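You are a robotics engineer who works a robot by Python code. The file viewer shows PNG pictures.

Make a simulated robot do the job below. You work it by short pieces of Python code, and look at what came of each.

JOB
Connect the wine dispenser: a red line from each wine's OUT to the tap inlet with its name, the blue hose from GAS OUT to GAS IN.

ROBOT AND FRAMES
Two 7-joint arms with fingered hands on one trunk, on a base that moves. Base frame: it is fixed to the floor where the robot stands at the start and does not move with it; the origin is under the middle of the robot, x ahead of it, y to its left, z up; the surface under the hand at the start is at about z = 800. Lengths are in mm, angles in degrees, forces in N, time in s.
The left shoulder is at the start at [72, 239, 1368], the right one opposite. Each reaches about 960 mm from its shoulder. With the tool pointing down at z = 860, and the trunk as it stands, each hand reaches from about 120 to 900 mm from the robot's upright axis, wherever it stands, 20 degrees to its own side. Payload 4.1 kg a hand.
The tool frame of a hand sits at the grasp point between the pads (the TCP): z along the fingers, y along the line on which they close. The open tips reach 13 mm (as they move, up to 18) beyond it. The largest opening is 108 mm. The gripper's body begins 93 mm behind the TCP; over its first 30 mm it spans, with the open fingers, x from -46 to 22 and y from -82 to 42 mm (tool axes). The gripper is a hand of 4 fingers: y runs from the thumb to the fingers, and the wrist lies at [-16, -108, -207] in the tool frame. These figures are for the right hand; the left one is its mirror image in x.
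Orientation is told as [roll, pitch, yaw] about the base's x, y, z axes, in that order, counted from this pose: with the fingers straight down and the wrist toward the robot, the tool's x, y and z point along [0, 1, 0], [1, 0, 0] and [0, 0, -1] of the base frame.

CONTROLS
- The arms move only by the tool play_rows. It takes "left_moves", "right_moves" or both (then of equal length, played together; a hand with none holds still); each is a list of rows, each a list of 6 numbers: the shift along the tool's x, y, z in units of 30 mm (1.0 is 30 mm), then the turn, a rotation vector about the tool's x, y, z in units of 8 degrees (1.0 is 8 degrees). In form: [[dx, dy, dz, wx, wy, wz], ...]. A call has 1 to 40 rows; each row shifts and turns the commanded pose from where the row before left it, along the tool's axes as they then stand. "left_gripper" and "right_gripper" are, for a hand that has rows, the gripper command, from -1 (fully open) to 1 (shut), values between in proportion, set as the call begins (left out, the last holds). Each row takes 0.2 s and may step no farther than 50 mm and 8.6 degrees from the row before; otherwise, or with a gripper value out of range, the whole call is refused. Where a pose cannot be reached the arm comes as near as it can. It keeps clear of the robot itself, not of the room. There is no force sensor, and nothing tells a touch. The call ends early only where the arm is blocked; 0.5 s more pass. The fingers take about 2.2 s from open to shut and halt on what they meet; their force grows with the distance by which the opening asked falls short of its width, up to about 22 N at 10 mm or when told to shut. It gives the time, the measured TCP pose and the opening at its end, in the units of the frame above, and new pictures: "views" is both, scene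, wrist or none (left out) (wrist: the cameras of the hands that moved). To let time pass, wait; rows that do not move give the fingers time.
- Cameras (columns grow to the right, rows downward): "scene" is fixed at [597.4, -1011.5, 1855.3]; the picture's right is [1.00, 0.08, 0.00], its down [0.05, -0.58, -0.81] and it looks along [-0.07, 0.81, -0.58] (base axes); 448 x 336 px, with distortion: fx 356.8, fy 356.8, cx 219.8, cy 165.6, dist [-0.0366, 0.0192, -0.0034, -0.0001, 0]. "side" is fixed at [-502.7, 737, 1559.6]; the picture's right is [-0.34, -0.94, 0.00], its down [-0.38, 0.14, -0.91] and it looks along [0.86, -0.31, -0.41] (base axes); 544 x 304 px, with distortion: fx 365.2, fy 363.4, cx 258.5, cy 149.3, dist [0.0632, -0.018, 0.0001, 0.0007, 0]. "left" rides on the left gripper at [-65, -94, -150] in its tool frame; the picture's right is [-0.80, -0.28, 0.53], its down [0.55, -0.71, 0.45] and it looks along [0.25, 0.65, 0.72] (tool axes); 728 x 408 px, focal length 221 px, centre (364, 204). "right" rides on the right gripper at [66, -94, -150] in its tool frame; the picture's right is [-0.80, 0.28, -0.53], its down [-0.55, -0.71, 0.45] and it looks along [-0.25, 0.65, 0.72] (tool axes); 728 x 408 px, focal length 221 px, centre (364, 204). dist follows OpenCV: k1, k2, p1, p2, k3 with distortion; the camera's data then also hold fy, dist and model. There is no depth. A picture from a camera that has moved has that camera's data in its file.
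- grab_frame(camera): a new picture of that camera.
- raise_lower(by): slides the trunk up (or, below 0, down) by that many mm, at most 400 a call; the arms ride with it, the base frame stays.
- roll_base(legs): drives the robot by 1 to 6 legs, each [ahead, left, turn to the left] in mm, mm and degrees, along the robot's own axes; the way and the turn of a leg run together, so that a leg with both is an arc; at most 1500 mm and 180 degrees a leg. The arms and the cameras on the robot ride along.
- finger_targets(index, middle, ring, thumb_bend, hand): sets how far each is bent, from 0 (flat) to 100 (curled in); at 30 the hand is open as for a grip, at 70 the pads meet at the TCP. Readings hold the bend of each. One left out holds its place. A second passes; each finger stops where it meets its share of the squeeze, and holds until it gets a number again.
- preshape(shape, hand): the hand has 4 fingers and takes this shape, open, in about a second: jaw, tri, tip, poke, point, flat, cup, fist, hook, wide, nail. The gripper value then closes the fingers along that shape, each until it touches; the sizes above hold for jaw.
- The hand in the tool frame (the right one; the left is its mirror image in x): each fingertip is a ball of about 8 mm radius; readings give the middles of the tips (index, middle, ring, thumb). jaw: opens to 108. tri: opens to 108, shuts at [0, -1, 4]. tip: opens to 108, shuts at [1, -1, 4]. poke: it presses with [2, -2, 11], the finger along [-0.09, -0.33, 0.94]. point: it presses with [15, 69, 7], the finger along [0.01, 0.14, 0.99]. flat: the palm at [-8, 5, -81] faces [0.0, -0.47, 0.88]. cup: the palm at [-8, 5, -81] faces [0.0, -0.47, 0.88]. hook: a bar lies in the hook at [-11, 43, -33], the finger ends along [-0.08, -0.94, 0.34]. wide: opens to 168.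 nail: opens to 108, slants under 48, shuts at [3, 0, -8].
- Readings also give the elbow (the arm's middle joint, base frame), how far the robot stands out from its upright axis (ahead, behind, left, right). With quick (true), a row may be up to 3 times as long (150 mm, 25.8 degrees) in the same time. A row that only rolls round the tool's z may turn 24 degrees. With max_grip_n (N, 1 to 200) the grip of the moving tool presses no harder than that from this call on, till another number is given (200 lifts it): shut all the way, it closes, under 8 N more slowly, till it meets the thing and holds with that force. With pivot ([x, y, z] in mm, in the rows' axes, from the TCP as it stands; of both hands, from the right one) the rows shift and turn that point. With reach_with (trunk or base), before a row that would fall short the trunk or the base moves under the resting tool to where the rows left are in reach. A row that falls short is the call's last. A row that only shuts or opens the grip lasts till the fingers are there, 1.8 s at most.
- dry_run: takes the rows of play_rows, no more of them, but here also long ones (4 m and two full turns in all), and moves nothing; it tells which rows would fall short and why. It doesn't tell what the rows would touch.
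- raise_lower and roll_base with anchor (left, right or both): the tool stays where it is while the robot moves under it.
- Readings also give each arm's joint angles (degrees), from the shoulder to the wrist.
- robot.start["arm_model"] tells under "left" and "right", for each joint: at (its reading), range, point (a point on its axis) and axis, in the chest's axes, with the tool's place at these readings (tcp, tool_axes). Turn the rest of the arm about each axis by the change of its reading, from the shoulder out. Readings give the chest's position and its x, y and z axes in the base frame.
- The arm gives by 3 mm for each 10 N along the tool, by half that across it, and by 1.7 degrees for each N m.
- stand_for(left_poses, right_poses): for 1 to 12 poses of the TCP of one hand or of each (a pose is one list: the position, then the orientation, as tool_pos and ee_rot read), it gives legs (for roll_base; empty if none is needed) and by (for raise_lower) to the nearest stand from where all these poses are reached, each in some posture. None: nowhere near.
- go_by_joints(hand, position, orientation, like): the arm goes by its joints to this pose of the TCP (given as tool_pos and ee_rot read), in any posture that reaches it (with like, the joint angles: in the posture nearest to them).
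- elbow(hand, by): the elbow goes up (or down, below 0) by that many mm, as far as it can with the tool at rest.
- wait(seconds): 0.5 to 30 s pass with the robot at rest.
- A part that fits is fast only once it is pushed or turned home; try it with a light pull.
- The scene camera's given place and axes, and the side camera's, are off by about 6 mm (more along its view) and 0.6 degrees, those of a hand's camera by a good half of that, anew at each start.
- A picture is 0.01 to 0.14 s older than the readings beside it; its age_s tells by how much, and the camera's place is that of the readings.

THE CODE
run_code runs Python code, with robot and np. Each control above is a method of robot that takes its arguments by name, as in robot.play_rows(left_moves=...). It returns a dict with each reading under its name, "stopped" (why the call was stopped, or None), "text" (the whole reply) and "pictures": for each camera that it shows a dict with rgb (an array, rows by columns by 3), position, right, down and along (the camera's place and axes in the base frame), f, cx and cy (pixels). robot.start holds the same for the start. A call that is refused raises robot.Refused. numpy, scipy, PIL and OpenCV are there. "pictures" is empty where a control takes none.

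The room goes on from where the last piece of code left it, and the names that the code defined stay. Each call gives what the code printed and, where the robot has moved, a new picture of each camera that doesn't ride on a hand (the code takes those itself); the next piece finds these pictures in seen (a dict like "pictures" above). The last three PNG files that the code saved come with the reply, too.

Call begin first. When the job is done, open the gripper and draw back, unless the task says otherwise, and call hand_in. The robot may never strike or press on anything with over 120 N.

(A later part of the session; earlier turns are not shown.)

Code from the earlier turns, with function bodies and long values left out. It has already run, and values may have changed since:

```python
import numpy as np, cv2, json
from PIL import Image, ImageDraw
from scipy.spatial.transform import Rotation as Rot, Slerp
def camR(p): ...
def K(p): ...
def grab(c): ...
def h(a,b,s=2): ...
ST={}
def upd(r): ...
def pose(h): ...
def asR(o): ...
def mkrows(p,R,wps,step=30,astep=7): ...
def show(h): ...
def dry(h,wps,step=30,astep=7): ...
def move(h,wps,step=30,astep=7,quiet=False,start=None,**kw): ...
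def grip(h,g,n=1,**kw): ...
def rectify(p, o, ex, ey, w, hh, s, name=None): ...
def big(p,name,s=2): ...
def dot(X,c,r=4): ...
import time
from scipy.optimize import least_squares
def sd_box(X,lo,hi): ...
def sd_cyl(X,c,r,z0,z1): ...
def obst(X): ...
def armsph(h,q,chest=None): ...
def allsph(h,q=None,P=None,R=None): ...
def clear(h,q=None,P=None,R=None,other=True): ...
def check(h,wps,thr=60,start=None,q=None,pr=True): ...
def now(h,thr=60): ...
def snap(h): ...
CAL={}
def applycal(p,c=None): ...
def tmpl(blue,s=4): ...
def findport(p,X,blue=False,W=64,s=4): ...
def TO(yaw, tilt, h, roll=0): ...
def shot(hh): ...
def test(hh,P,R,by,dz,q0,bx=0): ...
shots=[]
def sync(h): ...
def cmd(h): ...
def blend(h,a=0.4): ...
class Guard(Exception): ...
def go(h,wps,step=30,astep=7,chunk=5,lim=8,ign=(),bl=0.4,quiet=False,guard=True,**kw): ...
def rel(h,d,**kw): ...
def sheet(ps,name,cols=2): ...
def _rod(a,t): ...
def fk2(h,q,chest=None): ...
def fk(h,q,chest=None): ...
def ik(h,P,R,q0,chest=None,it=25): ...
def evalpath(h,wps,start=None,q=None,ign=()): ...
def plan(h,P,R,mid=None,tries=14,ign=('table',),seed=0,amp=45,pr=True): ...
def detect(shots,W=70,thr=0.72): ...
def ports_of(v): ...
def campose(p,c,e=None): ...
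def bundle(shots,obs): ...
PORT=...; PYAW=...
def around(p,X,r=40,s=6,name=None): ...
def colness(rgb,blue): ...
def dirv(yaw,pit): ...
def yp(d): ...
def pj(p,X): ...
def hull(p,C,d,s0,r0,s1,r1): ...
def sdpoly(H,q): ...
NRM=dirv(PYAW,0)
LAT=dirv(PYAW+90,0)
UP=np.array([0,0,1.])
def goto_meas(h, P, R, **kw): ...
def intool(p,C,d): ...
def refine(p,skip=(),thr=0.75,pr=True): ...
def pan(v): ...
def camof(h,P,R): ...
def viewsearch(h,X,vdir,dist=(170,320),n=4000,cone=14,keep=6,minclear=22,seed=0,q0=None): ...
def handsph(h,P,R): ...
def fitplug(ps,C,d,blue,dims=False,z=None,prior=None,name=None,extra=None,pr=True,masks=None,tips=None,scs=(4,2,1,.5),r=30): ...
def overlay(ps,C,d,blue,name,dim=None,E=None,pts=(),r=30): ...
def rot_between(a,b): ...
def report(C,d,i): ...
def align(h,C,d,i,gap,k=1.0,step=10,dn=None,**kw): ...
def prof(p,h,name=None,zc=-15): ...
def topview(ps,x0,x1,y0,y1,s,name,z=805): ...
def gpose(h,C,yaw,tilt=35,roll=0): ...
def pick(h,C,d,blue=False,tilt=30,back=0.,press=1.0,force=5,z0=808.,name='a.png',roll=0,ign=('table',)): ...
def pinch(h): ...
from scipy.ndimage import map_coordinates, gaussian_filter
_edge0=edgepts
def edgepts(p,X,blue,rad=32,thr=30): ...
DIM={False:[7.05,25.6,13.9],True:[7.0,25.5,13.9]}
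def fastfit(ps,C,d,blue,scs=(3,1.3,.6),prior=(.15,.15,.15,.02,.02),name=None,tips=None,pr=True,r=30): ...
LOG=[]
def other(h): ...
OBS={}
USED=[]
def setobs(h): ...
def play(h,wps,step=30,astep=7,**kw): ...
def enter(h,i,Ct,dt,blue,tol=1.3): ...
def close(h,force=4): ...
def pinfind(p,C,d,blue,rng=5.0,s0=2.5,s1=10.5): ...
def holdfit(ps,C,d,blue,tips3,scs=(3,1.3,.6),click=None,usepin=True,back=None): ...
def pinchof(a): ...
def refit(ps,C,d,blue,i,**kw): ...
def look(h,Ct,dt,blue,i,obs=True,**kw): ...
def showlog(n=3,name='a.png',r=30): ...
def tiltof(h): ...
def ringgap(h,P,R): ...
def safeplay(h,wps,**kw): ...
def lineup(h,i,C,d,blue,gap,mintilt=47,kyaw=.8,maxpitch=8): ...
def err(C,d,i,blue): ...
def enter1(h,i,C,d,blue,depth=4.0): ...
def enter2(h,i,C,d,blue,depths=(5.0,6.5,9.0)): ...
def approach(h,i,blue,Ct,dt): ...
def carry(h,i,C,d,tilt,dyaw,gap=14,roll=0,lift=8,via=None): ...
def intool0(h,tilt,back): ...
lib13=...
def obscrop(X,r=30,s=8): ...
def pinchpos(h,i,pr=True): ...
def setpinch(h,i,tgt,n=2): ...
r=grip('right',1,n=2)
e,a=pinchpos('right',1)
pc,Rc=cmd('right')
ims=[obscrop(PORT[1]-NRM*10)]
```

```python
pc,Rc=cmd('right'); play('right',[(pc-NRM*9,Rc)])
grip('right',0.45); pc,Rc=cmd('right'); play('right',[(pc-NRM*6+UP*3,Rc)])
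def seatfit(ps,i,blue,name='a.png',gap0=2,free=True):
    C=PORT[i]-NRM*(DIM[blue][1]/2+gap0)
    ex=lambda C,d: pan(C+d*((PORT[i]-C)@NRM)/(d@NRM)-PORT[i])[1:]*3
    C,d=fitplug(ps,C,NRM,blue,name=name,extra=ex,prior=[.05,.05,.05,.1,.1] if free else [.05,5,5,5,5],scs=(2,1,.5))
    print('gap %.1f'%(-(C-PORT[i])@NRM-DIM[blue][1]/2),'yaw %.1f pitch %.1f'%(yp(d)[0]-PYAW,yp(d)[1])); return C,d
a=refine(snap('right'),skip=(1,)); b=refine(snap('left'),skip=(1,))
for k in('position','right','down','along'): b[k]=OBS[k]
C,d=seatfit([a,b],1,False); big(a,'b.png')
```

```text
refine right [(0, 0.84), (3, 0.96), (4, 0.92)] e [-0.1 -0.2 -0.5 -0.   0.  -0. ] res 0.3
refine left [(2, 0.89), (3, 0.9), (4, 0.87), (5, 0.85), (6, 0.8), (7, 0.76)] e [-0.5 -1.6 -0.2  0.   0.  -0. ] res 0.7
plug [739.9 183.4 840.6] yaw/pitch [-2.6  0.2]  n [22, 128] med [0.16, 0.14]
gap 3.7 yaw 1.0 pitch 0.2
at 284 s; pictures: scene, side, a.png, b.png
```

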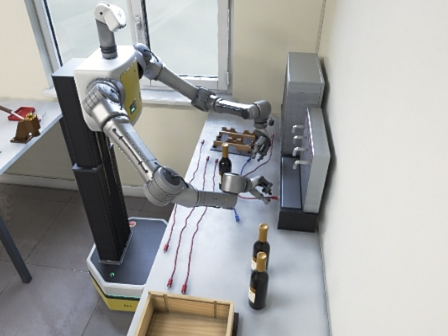

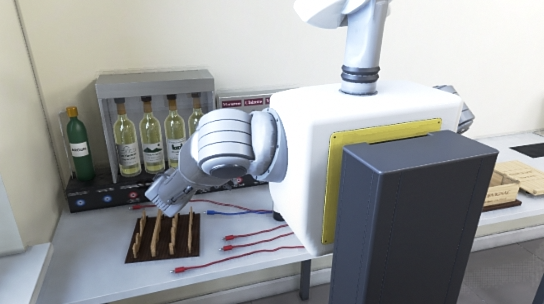

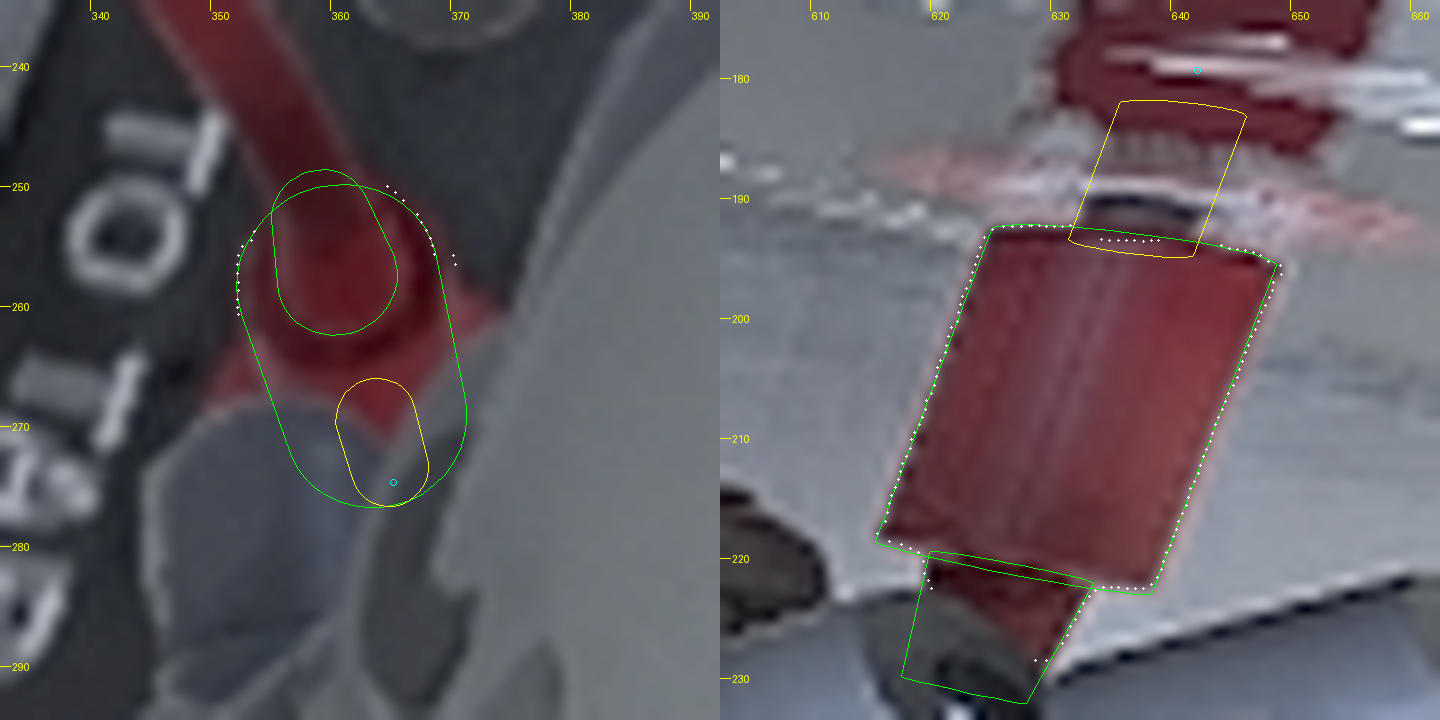

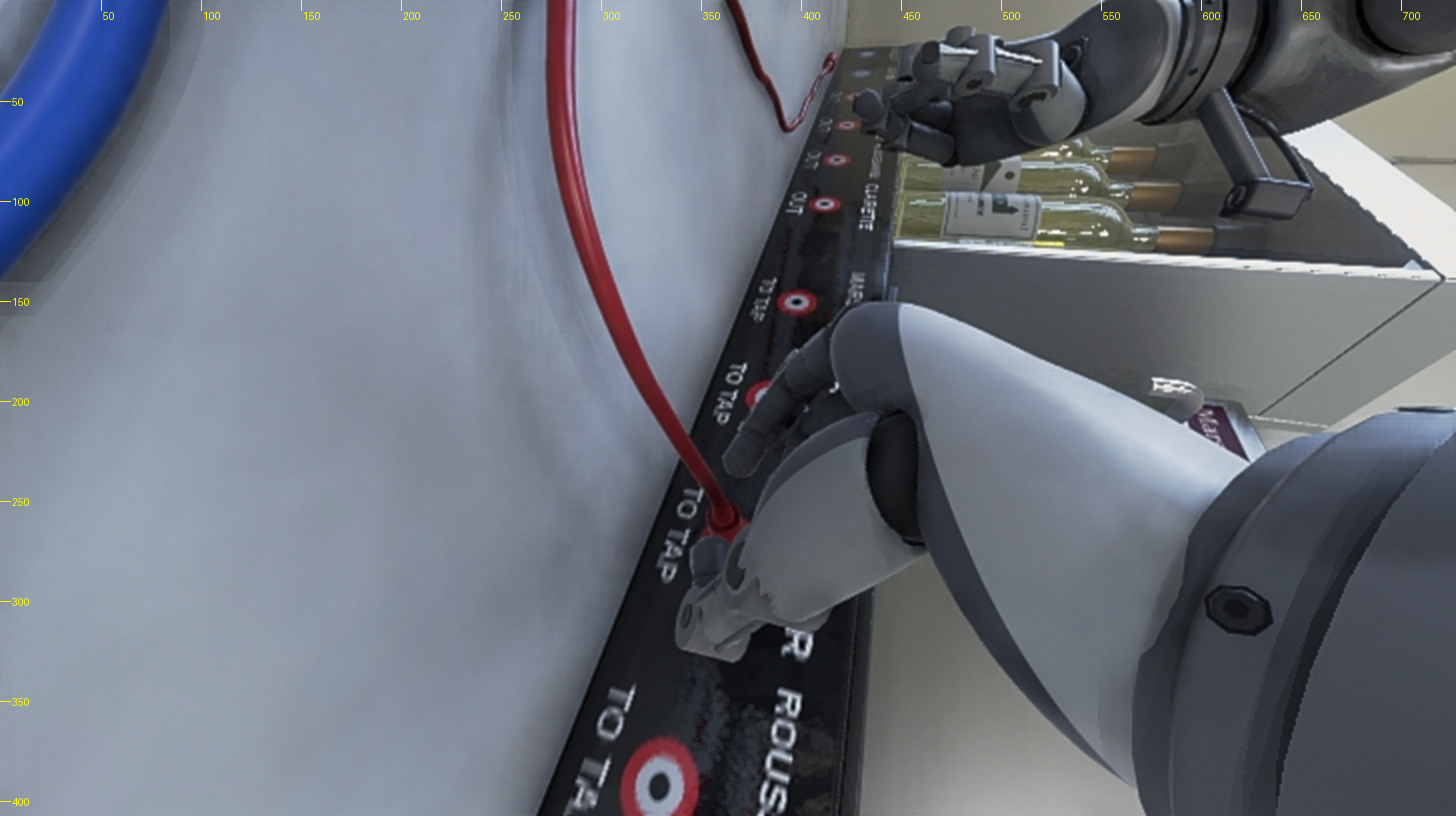

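```python
setpinch('right',1,[-21,0,0],3)
r=grip('right',1,n=2,max_grip_n=200); r=grip('right',1,n=1); print(r['right_grip_width'])
ims=[obscrop(PORT[1]-NRM*10)]
pc,Rc=cmd('right'); d0=pan(pose('right')[0]-pc); print(d0)
wps=[(pc+NRM*4.5-UP*2.8,Rc)]
for k in range(8): wps.append((pc+NRM*(5+k*.35)+LAT*(2.2 if k%2 else -2.2)+UP*(-2.8+k*.55),Rc,2.4))
wps.append((pc+NRM*7.5,Rc))
safeplay('right',wps); print(pan(pose('right')[0]-cmd('right')[0])-d0,pan(pinchof(snap('right'))[0]-PORT[1]),ST['right_grip_width']); ims.append(obscrop(PORT[1]-NRM*10))
play('right',[(pc+NRM*3,Rc)]); grip('right',0.5); play('right',[(pc-NRM*16,Rc)]); ims.append(obscrop(PORT[1]-NRM*10))
a=refine(snap('right'),skip=(1,)); b=refine(snap('left'),skip=(1,))
C,d=seatfit([a,b],1,False); sheet(ims,'b.png',3)
```

```text
pinch at [-40.1  -0.    1.2]
pinch at [-23.3   2.1  -0.7]
pinch at [-18.8  -2.3   1.4]
10.0
[-1.1  0.9  2. ]
[-4.  -0.7 -0.5] [-18.5   0.4   1.1] 10.6
refine right [(0, 0.81), (3, 0.96), (4, 0.91)] e [-1.9  0.  -0.5 -0.   0.   0. ] res 0.6
refine left [(2, 0.88), (3, 0.9), (4, 0.85), (5, 0.84), (6, 0.8), (7, 0.76)] e [-0.5 -1.7 -0.2  0.   0.  -0.1] res 0.4
plug [741.7 183.7 839.6] yaw/pitch [-2.8  2.5]  n [18, 97] med [0.17, 0.15]
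gap 1.8 yaw 0.9 pitch 2.5
at 296 s; pictures: scene, side, a.png, b.png
```

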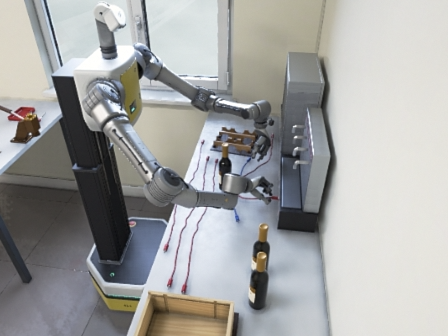

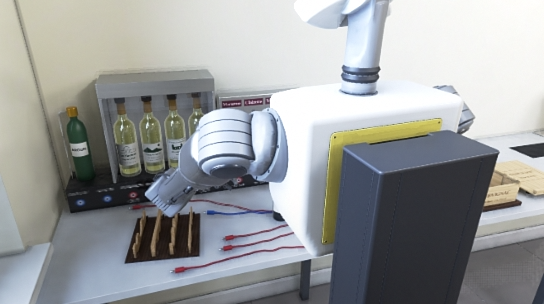

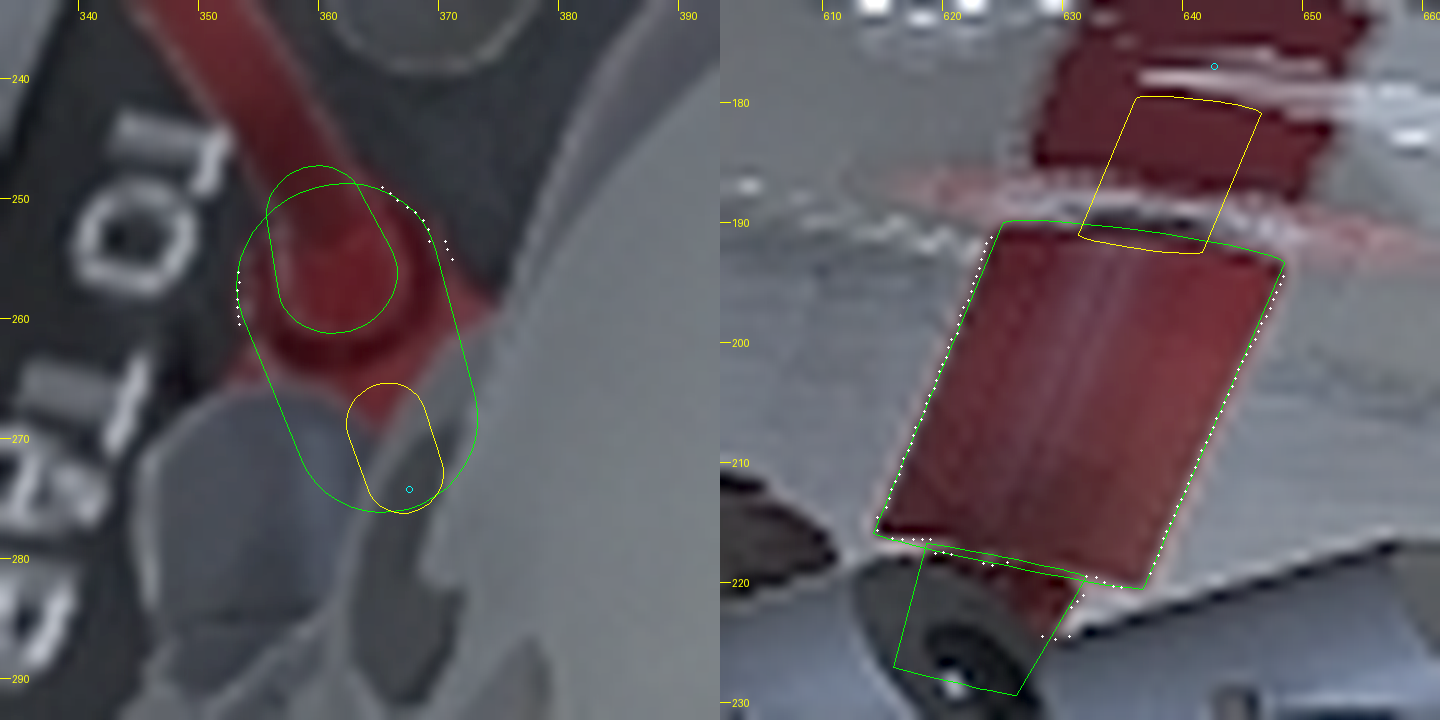

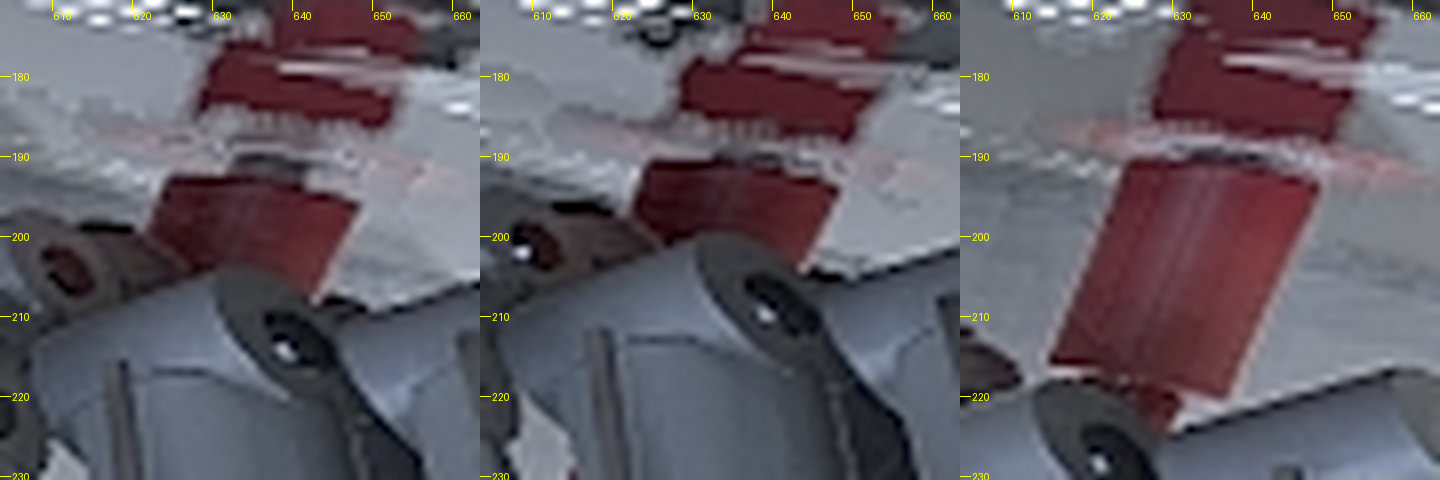

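```python
def wiggle(h,pre=4.5,travel=6.,n=8,amp=2.0,zs=(-2.6,1.0)):
    pc,Rc=cmd(h); d0=pan(pose(h)[0]-pc); wps=[(pc+NRM*pre+UP*zs[0],Rc)]
    for k in range(n):
        f=(k+1)/n; z=zs[0]+(zs[1]-zs[0])*(1-abs(1-2*f))
        wps.append((pc+NRM*(pre+travel*f)+LAT*(amp if k%2 else -amp)+UP*z,Rc,2.4))
    wps.append((pc+NRM*(pre+travel)+UP*(zs[0]+zs[1])/2,Rc))
    g=ringgap(h,pose(h)[0]+NRM*travel,Rc)
    if g<1: raise Guard('ring gap %.1f'%g)
    play(h,wps); df=pan(pose(h)[0]-cmd(h)[0])-d0; print('deflection',df,'moved %.1f'%(pre+travel+df[0]),'w',ST[h+'_grip_width'])
    return pc,Rc,pre+travel+df[0]
play('right',[(pc-NRM*1.0,Rc)],step=10)
r=grip('right',1,n=2,max_grip_n=200); r=grip('right',1,n=1); print(r['right_grip_width'])
ims=[obscrop(PORT[1]-NRM*10)]
pc,Rc,mv=wiggle('right',4.5,4.5); ims.append(obscrop(PORT[1]-NRM*10))
play('right',[(pc+NRM*mv,Rc)]); grip('right',0.5); play('right',[(pc-NRM*16,Rc)]); ims.append(obscrop(PORT[1]-NRM*10))
a=refine(snap('right'),skip=(1,)); b=refine(snap('left'),skip=(1,))
C,d=seatfit([a,b],1,False,gap0=.5); sheet(ims,'b.png',3)
```

```text
10.0
deflection [-6.2  0.4 -1.9] moved 2.8 w 10.9
refine right [(3, 0.96), (4, 0.92)] e [ 0.2 -0.3  0.1 -0.   0.   0. ] res 0.3
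refine left [(2, 0.88), (3, 0.9), (4, 0.87), (5, 0.84), (6, 0.8), (7, 0.77)] e [-0.6 -1.6 -0.2  0.   0.  -0. ] res 0.7
plug [743.9 183.  840.1] yaw/pitch [-2.1  1.4]  n [13, 116] med [0.33, 0.18]
gap -0.4 yaw 1.5 pitch 1.4
at 306 s; pictures: scene, side, a.png, b.png
```

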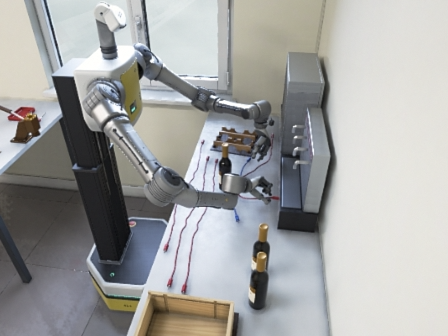

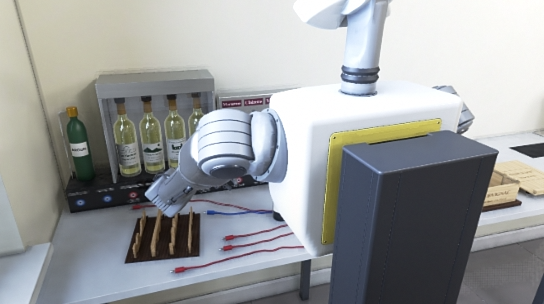

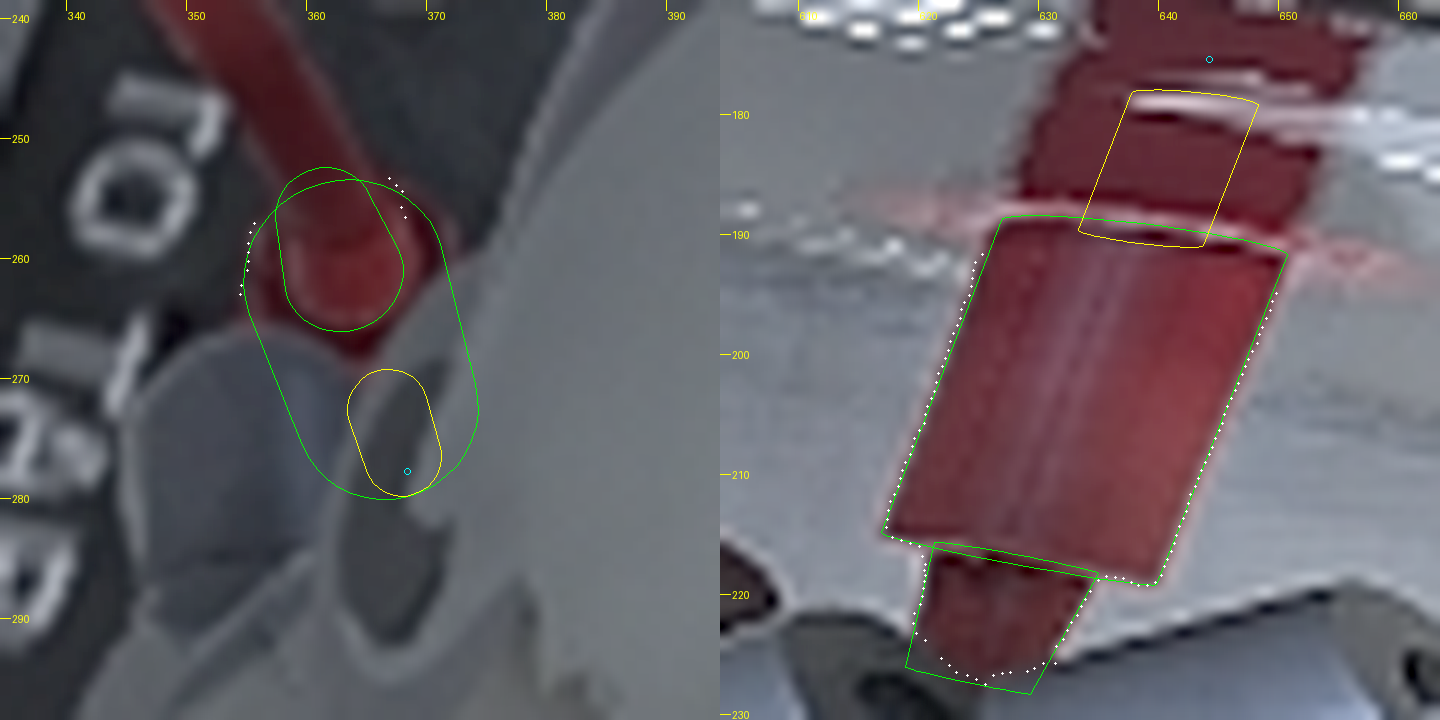

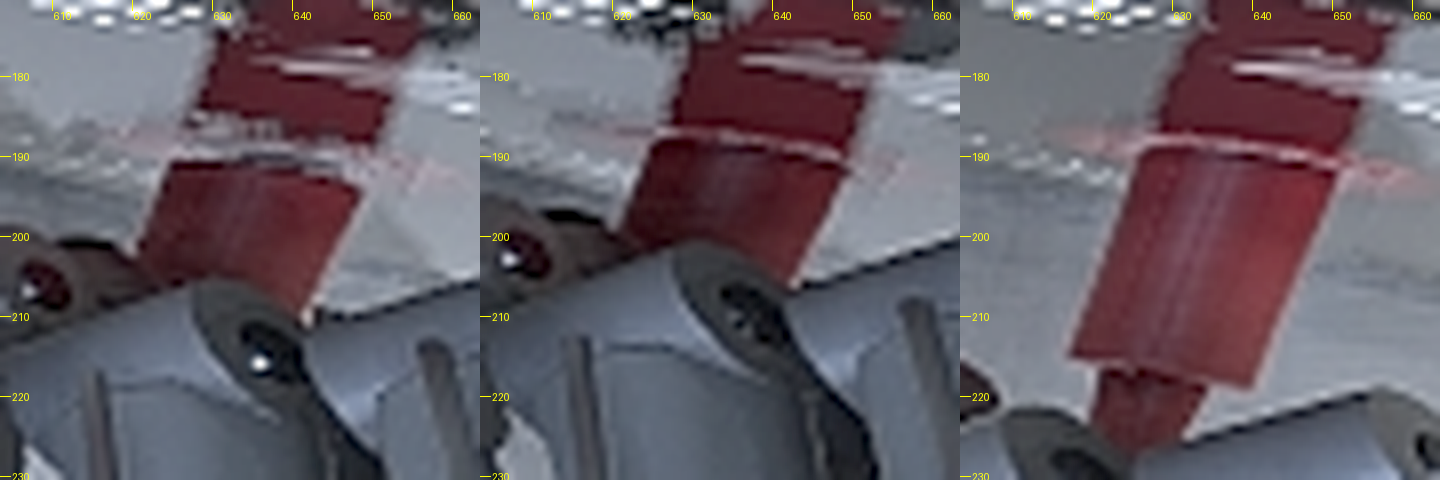

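```python
USED.append(1)
rel('right',UP*55-NRM*15,step=15,ign=('plinth','table'))
lib15 = r'''
def resol(p,X):
    u=pj(p,np.array([X,X-LAT,X-UP])); return np.linalg.svd((u[1:]-u[0]),compute_uv=False)
def patch_ok(p,X,w,hh,m=6):
    c=(X-p['position'])@np.array(p['along'])
    if c<30: return False
    u=pj(p,np.array([X+LAT*a*w/2+UP*b*hh/2 for a in(-1,0,1) for b in(-1,1)]))
    if u[:,0].min()<m or u[:,0].max()>727-m or u[:,1].min()<m or u[:,1].max()>407-m: return False
    return not OCC[p['h']][u[:,1].astype(int),u[:,0].astype(int)].any()
_O=np.zeros((408,728),np.uint8)
cv2.fillPoly(_O,[np.array([(0,175),(108,203),(267,141),(303,143),(368,225),(372,245),(383,268),(385,312),(345,322),(300,305),(256,266),(152,365),(135,408),(0,408)])],1)
OCC={'left':_O>0,'right':np.roll(_O[:,::-1]>0,5,0)}
PS=3
def prect(p,X,w,hh): return cv2.cvtColor(rectify(p,X+LAT*w/2+UP*hh/2,-LAT,-UP,w,hh,PS),cv2.COLOR_RGB2GRAY).astype(np.float32)
def build_marks(shots):
    M=[]
    for i,X0 in enumerate(PORT):
        for du,dls in [(-23,(-12,12)),(37.5,(-27,-9,9,27))]:
            for dl in dls:
                X=X0+UP*du+LAT*dl; c=[(resol(p,X)[1],k) for k,p in enumerate(shots) if patch_ok(p,X,24,18)]
                if not c: continue
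                r,k=max(c); T=prect(shots[k],X,22,16)
                if r>.45 and T.std()>14: M.append((X,T,r,k))
    return M
def findmarks(p,thr=.72,maxd=420,rng=5):
    ob=[]
    for j,(X,T,r,k) in enumerate(MARKS):
        if np.linalg.norm(X-p['position'])>maxd or not patch_ok(p,X,22,16) or resol(p,X)[1]<.3: continue
        im=prect(p,X,22+2*rng,16+2*rng); m=cv2.matchTemplate(im,T,cv2.TM_CCOEFF_NORMED); _,sc,_,(a,b)=cv2.minMaxLoc(m)
        if sc<thr or not(0<a<m.shape[1]-1 and 0<b<m.shape[0]-1): continue
        da=.5*(m[b,a-1]-m[b,a+1])/(m[b,a-1]-2*m[b,a]+m[b,a+1]); db=.5*(m[b-1,a]-m[b+1,a])/(m[b-1,a]-2*m[b,a]+m[b+1,a])
        ob.append((X,pj(p,X-LAT*((a+da)/PS-rng)-UP*((b+db)/PS-rng)),.3,j))
    return ob
def refine(p,skip=(),thr=0.75,pr=True):
    ob=[]
    for i,X in enumerate(PORT):
        if i in skip or i in USED or np.linalg.norm(X-p['position'])>520: continue
        r=findport(p,X,i>=8,46)
        if r and r[1]>thr: ob.append((X,r[0],0.15 if r[1]>.85 else .4,i))
    n1=len(ob); ob+=findmarks(p)
    if not ob:
        if pr: print('refine: no landmarks')
        return p
    c=CAL[p['h']]; p.setdefault('P0',p['P'].copy()); p.setdefault('R0',p['R'].copy()); p['P']=p['P0']
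    X=np.array([o[0] for o in ob]); U=np.array([o[1] for o in ob]); S=np.array([o[2] for o in ob])[:,None]
    def f(e):
        pos,M,ff=campose(p,c,e); k=(X-pos)@M
        return np.r_[((k[:,:2]/k[:,2:]*ff+[364,204]-U)/S).ravel(),e/[1.,1.,1.,.17,.17,.17]]
    s=least_squares(f,np.zeros(6),loss='soft_l1',f_scale=1.5); s=least_squares(f,s.x,loss='cauchy',f_scale=2); e=s.x
    pos,M,ff=campose(p,c,e); p['position']=pos; p['right'],p['down'],p['along']=M.T
    p['P']=p['P0']+e[:3]; p['R']=cv2.Rodrigues(np.radians(e[3:]))[0]@p['R0']; p['nl']=len(ob)
    if pr: print('refine',p['h'],'ports',[o[3] for o in ob[:n1]],'marks',len(ob)-n1,'e',e.round(1),'med res %.2f px'%np.median(np.abs(s.fun[:-6].reshape(-1,2)*S)))
    return p
'''
open('lib15.py','w').write(lib15); exec(lib15)
MARKS=build_marks(shots); print(len(MARKS),[round(m[2],1) for m in MARKS])
Image.fromarray(np.vstack([np.hstack([MARKS[min(k+j,len(MARKS)-1)][1] for j in range(12)]) for k in range(0,len(MARKS),12)]).astype(np.uint8)).resize((1584,96*((len(MARKS)+11)//12))).save('a.png')
USED.remove(1)
for ps,C,d,_,_,_ in LOG[-9:-5]:
    a=ps[0]; t0=time.time(); Ct,dt=intool(a,C,d); refine(a,skip=(1,)); print(time.time()-t0); refit(ps,a['P']+a['R']@Ct,a['R']@dt,False,1); LOG.pop()
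USED.append(1)
```

```text
right [708.7 184.9 891.9] [-51.8  -0.3  81.4] w 27.2 elb [ 353.1 -135.8 1184.1] q [ 54.7  52.5 -90.9  88.8 -34.9 -17.1  51.3] t 307.1
   err [-3.1 -0.4  1.2] [ 0.2  0.2 -0.1] {}
49 [np.float64(0.7), np.float64(0.8), np.float64(1.0), np.float64(1.0), np.float64(0.9), np.float64(0.9), np.float64(0.9), np.float64(0.9), np.float64(0.9), np.float64(0.9), np.float64(0.9), np.float64(1.0), np.float64(1.0), np.float64(1.0), np.float64(1.0), np.float64(1.0), np.float64(1.1), np.float64(1.1), np.float64(0.7), np.float64(0.6), np.float64(0.8), np.float64(0.8), np.float64(0.8), np.float64(1.1), np.float64(0.8), np.float64(0.8), np.float64(0.9), np.float64(0.9), np.float64(0.9), np.float64(0.8), np.float64(0.7), np.float64(0.7), np.float64(1.0), np.float64(0.9), np.float64(0.9), np.float64(0.8), np.float64(0.7), np.float64(0.8), np.float64(0.9), np.float64(1.0), np.float64(0.7), np.float64(0.8), np.float64(0.8), np.float64(0.6), np.float64(0.8), np.float64(0.8), np.float64(0.9), np.float64(0.9), np.float64(0.5)]
refine right ports [3, 4] marks 5 e [-1.   0.3 -1.1 -0.   0.  -0. ] med res 0.05 px
0.15576720237731934
t 307.1 w 27.2 depth -17.0 lat 0.1 up -0.3 | yaw -0.9 pitch 12.2 | off [ 2.3  0.3 -0.9] n [46, 52] [0.24, 0.2] ax -1.0 pin (7, 8)
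refine right ports [0, 3, 4] marks 8 e [-0.   0.1  0.7  0.  -0.  -0.1] med res 0.05 px
0.2585134506225586
t 307.1 w 27.2 depth -3.4 lat -2.7 up -1.0 | yaw -2.9 pitch 7.1 | off [ 1.3  1.3 -3.1] n [49, 41] [0.31, 0.2] ax -1.6 pin (6, 47)
refine right ports [3, 4, 5] marks 7 e [-0.7 -0.1  0.4 -0.1  0.  -0. ] med res 0.04 px
0.2133464813232422
t 307.1 w 27.2 depth -4.5 lat 2.1 up 1.8 | yaw -0.5 pitch 8.1 | off [ 2.5  0.6 -3.7] n [50, 45] [0.27, 0.16] ax -1.7 pin (15, 65)
refine right ports [3, 4] marks 7 e [-1.3  0.6 -0.2  0.1  0.   0. ] med res 0.05 px
0.1765575408935547
t 307.1 w 27.2 depth -5.1 lat -0.6 up 1.0 | yaw -2.2 pitch 10.5 | off [ 2.6  0.1 -2. ] n [55, 45] [0.28, 0.22] ax -1.1 pin (9, 54)
at 307 s; pictures: scene, side, a.png
```

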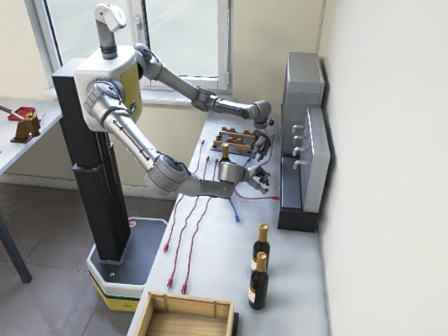

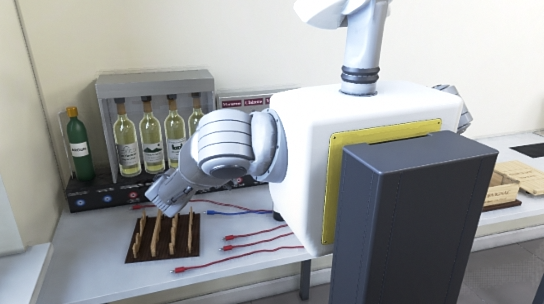

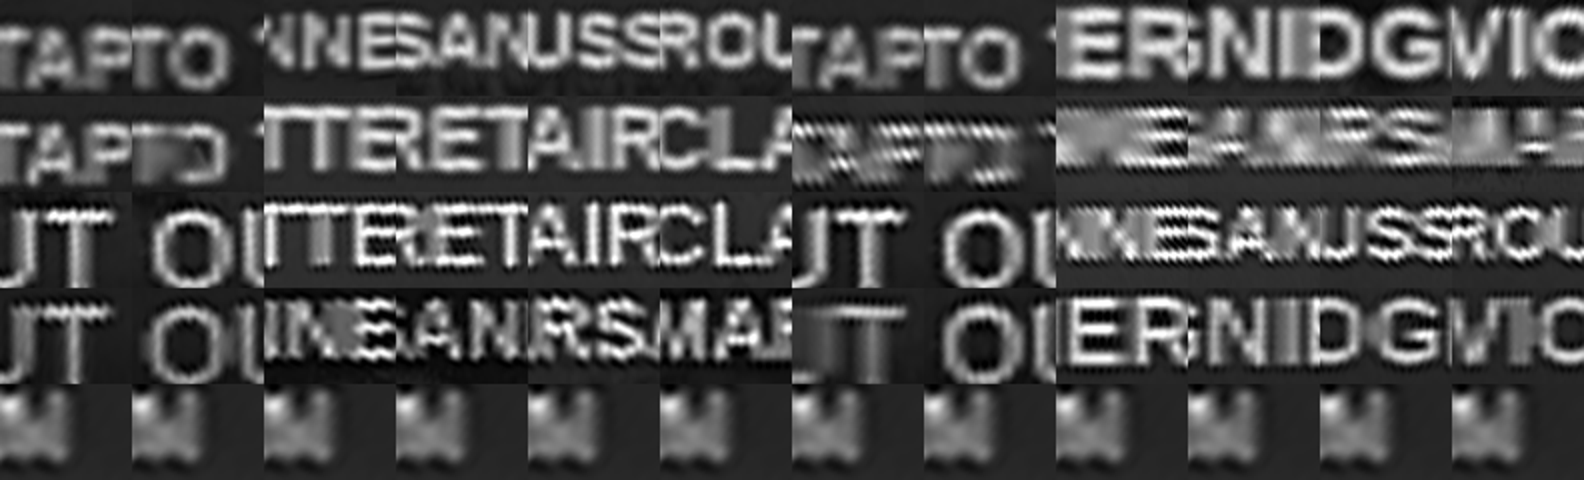

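```python
_edge1=edgepts
def edge_chroma(p,X,blue,rad=32,thr=30):
    q=_edge0(p,X,blue,rad,thr)
    if not len(q): return q
    x0,y0=np.maximum(0,(q.min(0)-10).astype(int)); x1,y1=(q.max(0)+10).astype(int)
    m=colness(p['rgb'][y0:y1,x0:x1],blue); qq=q-[x0,y0]
    n=-np.c_[map_coordinates(gaussian_filter(m,1.,order=(0,1)),qq.T[::-1],order=1),map_coordinates(gaussian_filter(m,1.,order=(1,0)),qq.T[::-1],order=1)]; n/=np.linalg.norm(n,axis=1)[:,None]+1e-9
    t=np.arange(-3.0,3.01,.1); S=qq[:,None]+n[:,None]*t[None,:,None]
    V=map_coordinates(gaussian_filter(m,.5),[S[...,1],S[...,0]],order=3,mode='nearest')
    half=(V[:,3:9].mean(1)+V[:,-6:].mean(1))/2; ok=(V[:,3:9].mean(1)-V[:,-6:].mean(1))>25
    j=(V>half[:,None]).sum(1).clip(1,len(t)-1)
    return (q+n*(t[j]-.05)[:,None])[ok]
SAVE=[l for l in LOG[-9:-4]]
for nm,fn in [('grad',_edge1),('chroma',edge_chroma)]:
  for vmax in ['249.5','253.0']:
    exec(lib13.replace("q[:,1]<249.5","q[:,1]<"+vmax).replace("Q=[edgepts(p,C,blue,rad=34,thr=THR[blue]) for p in ps]","Q=[(fn if k==0 else _edge1)(p,C,blue,rad=34,thr=THR[blue]) for k,p in enumerate(ps)]"))
    print(nm,vmax)
    for ps,C,d,_,_,_ in SAVE:
        a=ps[0]; Ct,dt=intool0('right',42,2.); refit(ps,a['P']+a['R']@Ct,a['R']@dt,False,1,usepin=ps is not SAVE[-1][0]); 
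showlog(5)
```

```text
grad 249.5
t 307.1 w 27.2 depth -17.0 lat 0.9 up -0.3 | yaw 1.2 pitch 11.9 | off [ 2.3  0.2 -0.8] n [45, 52] [0.33, 0.17] ax -1.2 pin None
t 307.1 w 27.2 depth -3.4 lat -2.7 up -1.1 | yaw -2.9 pitch 6.9 | off [ 1.3  1.3 -3.1] n [49, 41] [0.38, 0.2] ax -1.6 pin (6, 47)
t 307.1 w 27.2 depth -4.5 lat 2.0 up 1.8 | yaw -0.6 pitch 8.0 | off [ 2.5  0.6 -3.7] n [49, 45] [0.23, 0.14] ax -1.7 pin (15, 65)
t 307.1 w 27.2 depth -5.1 lat -0.7 up 0.8 | yaw -2.4 pitch 10.2 | off [ 2.6  0.  -2. ] n [54, 45] [0.24, 0.22] ax -1.1 pin (8, 56)
t 307.1 w 27.2 depth 3.5 lat 1.0 up 1.0 | yaw -1.5 pitch 10.9 | off [ 2.  -0.1 -1.3] n [50, 30] [0.23, 0.23] ax -1.2 pin None
grad 253.0
t 307.1 w 27.2 depth -16.9 lat 0.6 up -0.8 | yaw 0.9 pitch 10.9 | off [ 2.4  0.  -0.8] n [55, 52] [0.32, 0.15] ax -1.2 pin None
t 307.1 w 27.2 depth -3.4 lat -2.5 up -0.7 | yaw -2.4 pitch 7.5 | off [ 1.3  1.3 -3. ] n [54, 41] [0.43, 0.21] ax -1.8 pin (7, 48)
t 307.1 w 27.2 depth -4.5 lat 2.1 up 1.8 | yaw -0.4 pitch 8.1 | off [ 2.5  0.6 -3.7] n [59, 45] [0.24, 0.16] ax -1.7 pin (15, 65)
t 307.1 w 27.2 depth -5.1 lat -0.6 up 0.8 | yaw -2.2 pitch 10.2 | off [ 2.6 -0.  -2. ] n [62, 45] [0.28, 0.23] ax -1.1 pin (8, 56)
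t 307.1 w 27.2 depth 3.5 lat 1.0 up 0.9 | yaw -1.3 pitch 10.7 | off [ 2.  -0.2 -1.3] n [55, 30] [0.28, 0.21] ax -1.3 pin None
chroma 249.5
t 307.1 w 27.2 depth -16.8 lat 0.3 up -0.9 | yaw 0.3 pitch 10.9 | off [ 2.4  0.  -1. ] n [53, 51] [0.27, 0.15] ax -1.1 pin None
t 307.1 w 27.2 depth -3.4 lat -2.8 up -1.1 | yaw -3.0 pitch 6.7 | off [ 1.3  1.2 -3. ] n [49, 41] [0.22, 0.19] ax -1.5 pin (6, 49)
t 307.1 w 27.2 depth -4.5 lat 1.3 up 0.9 | yaw -1.8 pitch 6.7 | off [ 2.5  0.4 -3.9] n [50, 45] [0.12, 0.17] ax -1.1 pin (15, 65)
t 307.1 w 27.2 depth -5.1 lat -1.3 up 0.2 | yaw -3.3 pitch 9.4 | off [ 2.5 -0.1 -2.2] n [53, 45] [0.2, 0.23] ax -0.7 pin (8, 55)
t 307.1 w 27.2 depth 3.6 lat 1.1 up 0.6 | yaw -0.7 pitch 9.8 | off [ 2.  -0.4 -1.2] n [51, 30] [0.19, 0.17] ax -0.2 pin None
chroma 253.0
t 307.1 w 27.2 depth -16.7 lat 0.1 up -1.2 | yaw 0.0 pitch 10.4 | off [ 2.4 -0.1 -1.1] n [64, 51] [0.2, 0.15] ax -1.2 pin None
t 307.1 w 27.2 depth -3.4 lat -2.4 up -0.7 | yaw -2.1 pitch 7.3 | off [ 1.3  1.2 -2.9] n [56, 41] [0.17, 0.21] ax -1.6 pin (6, 49)
t 307.1 w 27.2 depth -4.5 lat 1.4 up 1.1 | yaw -1.7 pitch 7.0 | off [ 2.5  0.4 -3.9] n [61, 45] [0.15, 0.17] ax -1.1 pin (15, 64)
t 307.1 w 27.2 depth -5.1 lat -1.1 up 0.5 | yaw -2.7 pitch 9.9 | off [ 2.5 -0.2 -2.2] n [62, 45] [0.29, 0.22] ax -0.8 pin (8, 54)
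t 307.1 w 27.2 depth 3.6 lat 1.1 up 0.5 | yaw -0.5 pitch 9.5 | off [ 2.  -0.5 -1.2] n [57, 30] [0.19, 0.2] ax -0.3 pin None
at 307 s; pictures: a.png
```

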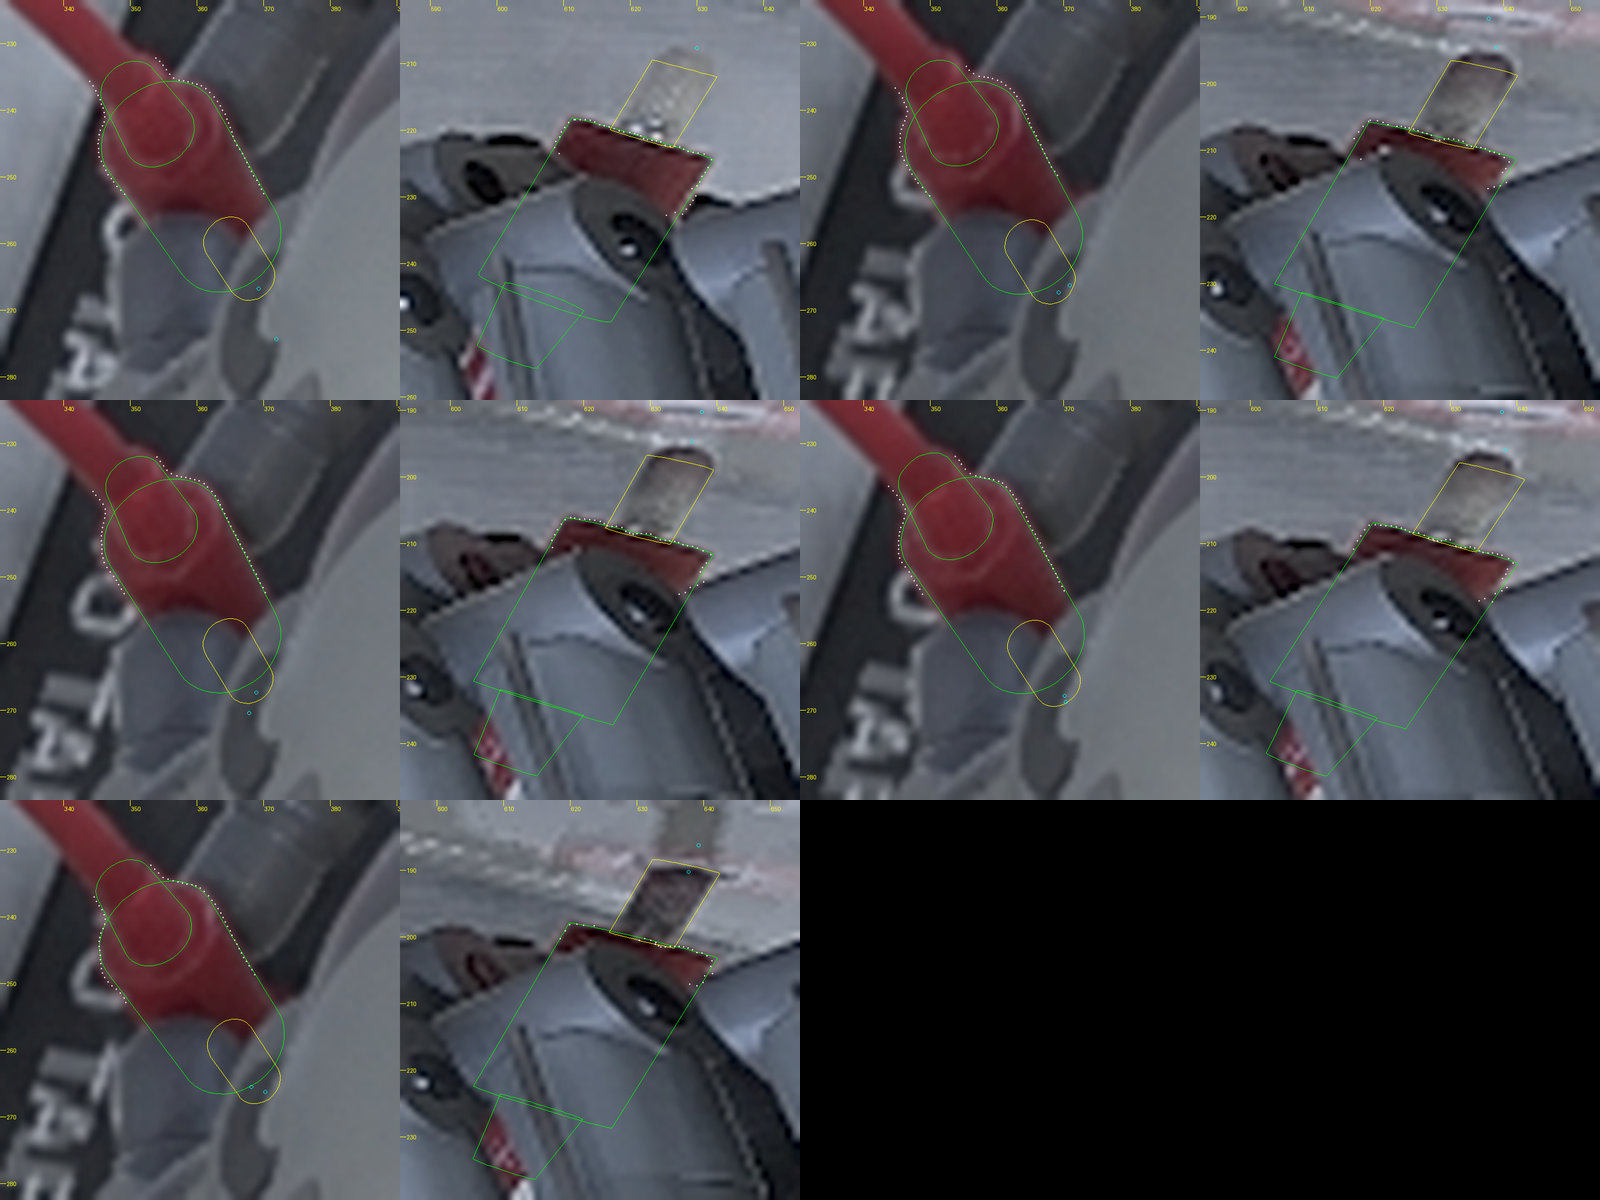

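```python
np.set_printoptions(precision=2)
for ps,C,d,_,_,_ in SAVE:
    a=ps[0]; print((a['nom']['position']-a['P0'])@a['R0'],(camR(a['nom']).T@a['R0'])[2],a['P0'],a['age_s'],'|',(ps[1]['nom']['position']-ps[1]['P'])@ps[1]['R'],ps[1]['P'])
r=robot.grab_frame(camera='right'); print(r.keys())
for p in shots[:4]+shots[9:13]: print((p['nom']['position']-p['P'])@p['R'])
np.set_printoptions(precision=1)
```

```text
[  64.6   -93.95 -150.18] [-0.25  0.65  0.72] [719.8 184.6 832. ] 0.03 | [ -67.    -93.1  -152.09] [658.7 420.2 884.7]
[  67.22  -93.09 -149.73] [-0.25  0.65  0.72] [732.4 180.9 833.7] 0.046 | [ -66.92  -93.16 -152.05] [658.4 420.  885.1]
[  66.43  -93.91 -148.26] [-0.25  0.65  0.72] [731.  185.8 836.8] 0.046 | [ -67.    -93.1  -152.09] [658.5 420.2 884.9]
[  65.12  -94.45 -149.79] [-0.25  0.65  0.72] [731.2 183.8 833.7] 0.046 | [ -67.    -93.1  -152.09] [658.5 420.1 884.9]
[  64.64  -94.99 -149.62] [-0.25  0.65  0.72] [740.  184.7 834.5] 0.046 | [ -67.    -93.1  -152.09] [658.4 420.3 884.9]
dict_keys(['stopped', 'text', 'taken', 'pictures'])
[ -65.5   -93.4  -149.42]
[ -64.92  -92.61 -149.5 ]
[ -65.93  -92.6  -150.78]
[ -65.03  -94.61 -149.81]
[  64.47  -94.54 -150.77]
[  64.59  -94.11 -149.67]
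[  65.61  -93.76 -149.63]
[  65.1   -93.36 -149.84]
at 307 s; pictures: none, as the robot has not moved
```

```python
MOUNT={}
for hh in ['left','right']:
    ps=[p for p in shots+[l[0][0] for l in LOG] if p['h']==hh]; ps=list({id(p):p for p in ps}.values())
    Rs=Rot.from_matrix([p.get('R0',p['R']).T@camR(p['nom']) for p in ps]).mean().as_matrix()
    t=np.mean([(p['nom']['position']-p.get('P0',p['P']))@p.get('R0',p['R']) for p in ps],0); print(hh,len(ps),t,Rs.round(3)*100)
    MOUNT[hh]=(np.array([65.5 if hh=='right' else -65.5,-93.8,-150.]),Rs)
def frompic(p):
    t,Rs=MOUNT[p['h']]; p['R']=camR(p['nom'])@Rs.T; p['P']=p['nom']['position']-p['R']@t; p.pop('P0',None); p.pop('R0',None); return p
def snap(h):
    p=robot.grab_frame(camera=h)['pictures'][h]; p['h']=h; p['nom']={k:np.array(p[k]) for k in('position','right','down','along')}; p['f0']=p['f']; p['shape']=ST[h+'_shape']
    frompic(p); return applycal(p)
lib13=lib13.replace("q[:,1]<249.5","q[:,1]<253").replace("Q=[edgepts(p,C,blue,rad=34,thr=THR[blue]) for p in ps]","Q=[(edge_chroma if k==0 else _edge1)(p,C,blue,rad=34,thr=THR[blue]) for k,p in enumerate(ps)]")
lib13=lib13.replace("""        if OBS.get('P') is not None and np.linalg.norm(OBS['P']-b['P'])<2.5:
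            for k in('position','right','down','along'): b[k]=OBS[k]
        else: refine(b,skip=tuple(USED),pr=False)""","""        refine(b,skip=(i,),pr=False)""")
open('lib13.py','w').write(lib13); exec(lib13)
USED.remove(1)
for ps,C,d,_,_,_ in SAVE:
    a=ps[0]; frompic(a); applycal(a); refine(a,skip=(1,),pr=False); b=ps[1]; frompic(b); applycal(b); refine(b,skip=(1,)); Ct,dt=intool0('right',42,2.); refit(ps,a['P']+a['R']@Ct,a['R']@dt,False,1,usepin=ps is not SAVE[-1][0])
USED.append(1)
w=plan('right',[640,60,1020],[0,0,0],mid=[670,120,980],tries=20); go('right',w,chunk=8)
w=plan('left',[640,640,1000],[0,10,0],mid=[640,540,960],tries=20); go('left',w,chunk=8)
pa=refine(snap('right')); pb=refine(snap('left'))
topview([pa],330,800,-150,560,2,'a.png'); topview([pb],330,830,300,1050,2,'b.png')
```

```text
left 9 [ -65.8  -93.3 -149.8] [[-79.8  54.9  24.9]
 [-28.3 -70.6  64.9]
 [ 53.2  44.8  71.9]]
right 23 [  65.8  -94.4 -150.1] [[-79.8 -54.9 -24.9]
 [ 28.3 -70.6  65. ]
 [-53.2  44.8  71.8]]
refine left ports [4, 5, 6] marks 0 e [-1.4 -0.7 -0.5  0.   0.  -0. ] med res 0.06 px
t 307.1 w 27.2 depth -16.6 lat -0.5 up -0.8 | yaw -0.4 pitch 10.5 | off [ 1.9 -0.3 -1.6] n [62, 51] [0.15, 0.14] ax -1.7 pin None
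refine left ports [4, 5, 6] marks 0 e [-1.3 -0.7 -0.6 -0.   0.1 -0. ] med res 0.06 px
t 307.1 w 27.2 depth -3.5 lat -2.9 up -0.6 | yaw -2.0 pitch 6.7 | off [ 2.3 -0.2 -1.5] n [54, 42] [0.16, 0.2] ax -2.3 pin (7, 48)
refine left ports [5, 6] marks 0 e [-1.  -0.7 -0.5 -0.   0.   0. ] med res 0.17 px
t 307.1 w 27.2 depth -3.9 lat 0.9 up 1.7 | yaw -1.8 pitch 7.4 | off [ 2.8  0.  -1.7] n [60, 45] [0.13, 0.14] ax -2.2 pin (16, 64)
refine left ports [5, 6] marks 0 e [-1.  -0.8 -0.5 -0.   0.   0. ] med res 0.16 px
t 307.1 w 27.2 depth -4.5 lat -1.8 up 1.0 | yaw -3.2 pitch 9.7 | off [ 2.8  0.1 -1.7] n [61, 45] [0.28, 0.22] ax -2.1 pin (7, 53)
refine left ports [5, 6] marks 0 e [-1.  -0.8 -0.5 -0.   0.   0. ] med res 0.17 px
t 307.1 w 27.2 depth 4.1 lat 0.3 up 0.8 | yaw -0.8 pitch 9.4 | off [ 2.4  0.2 -1.5] n [53, 30] [0.17, 0.17] ax -2.0 pin None
plan right {'err': np.float64(0.0), 'marg': np.float64(25.0), 'clear': np.float64(45.0), 'ck': ('plinth', 14, 0), 'speed': np.float64(6.0), 'q': array([  87.,   73., -111.,  119.,   37.,  -47.,   94.]), 'n': np.int64(15), 'endm': np.float64(25.0), 'elb': array([ 329., -185., 1380.])}
right [ 639.4   58.3 1018.9] [ 0.3 -0.2  0.4] w 27.2 elb [ 323.1 -184.7 1385.1] q [  87.7   73.4 -113.   119.9   35.3  -45.4   95. ] t 311.8
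   err [-0.6 -1.7 -1.1] [ 0.3 -0.2  0.4] {}
plan left {'err': np.float64(0.0), 'marg': np.float64(26.0), 'clear': np.float64(54.0), 'ck': ('cab', 7, 0), 'speed': np.float64(6.0), 'q': array([ 38.,  54., -37., 111.,  46., -85.,  50.]), 'n': np.int64(10), 'endm': np.float64(30.0), 'elb': array([ 300.,  852., 1144.])}
left [641.  639.4 999.1] [-0.2 10.2 -0.2] w 25.9 elb [ 300.6  855.4 1140.5] q [ 38.3  53.6 -37.1 111.9  46.4 -85.3  50.7] t 314.9
   err [ 1.  -0.6 -0.9] [-0.2  0.2 -0.2] {}
refine right ports [0, 2, 3] marks 8 e [-1.1  0.5 -0.4  0.1  0.1  0.1] med res 0.08 px
refine left ports [2, 3, 4, 5, 6] marks 5 e [ 0.3  0.1 -0.9  0.   0.  -0.1] med res 0.09 px
at 315 s; pictures: scene, side, a.png, b.png
```

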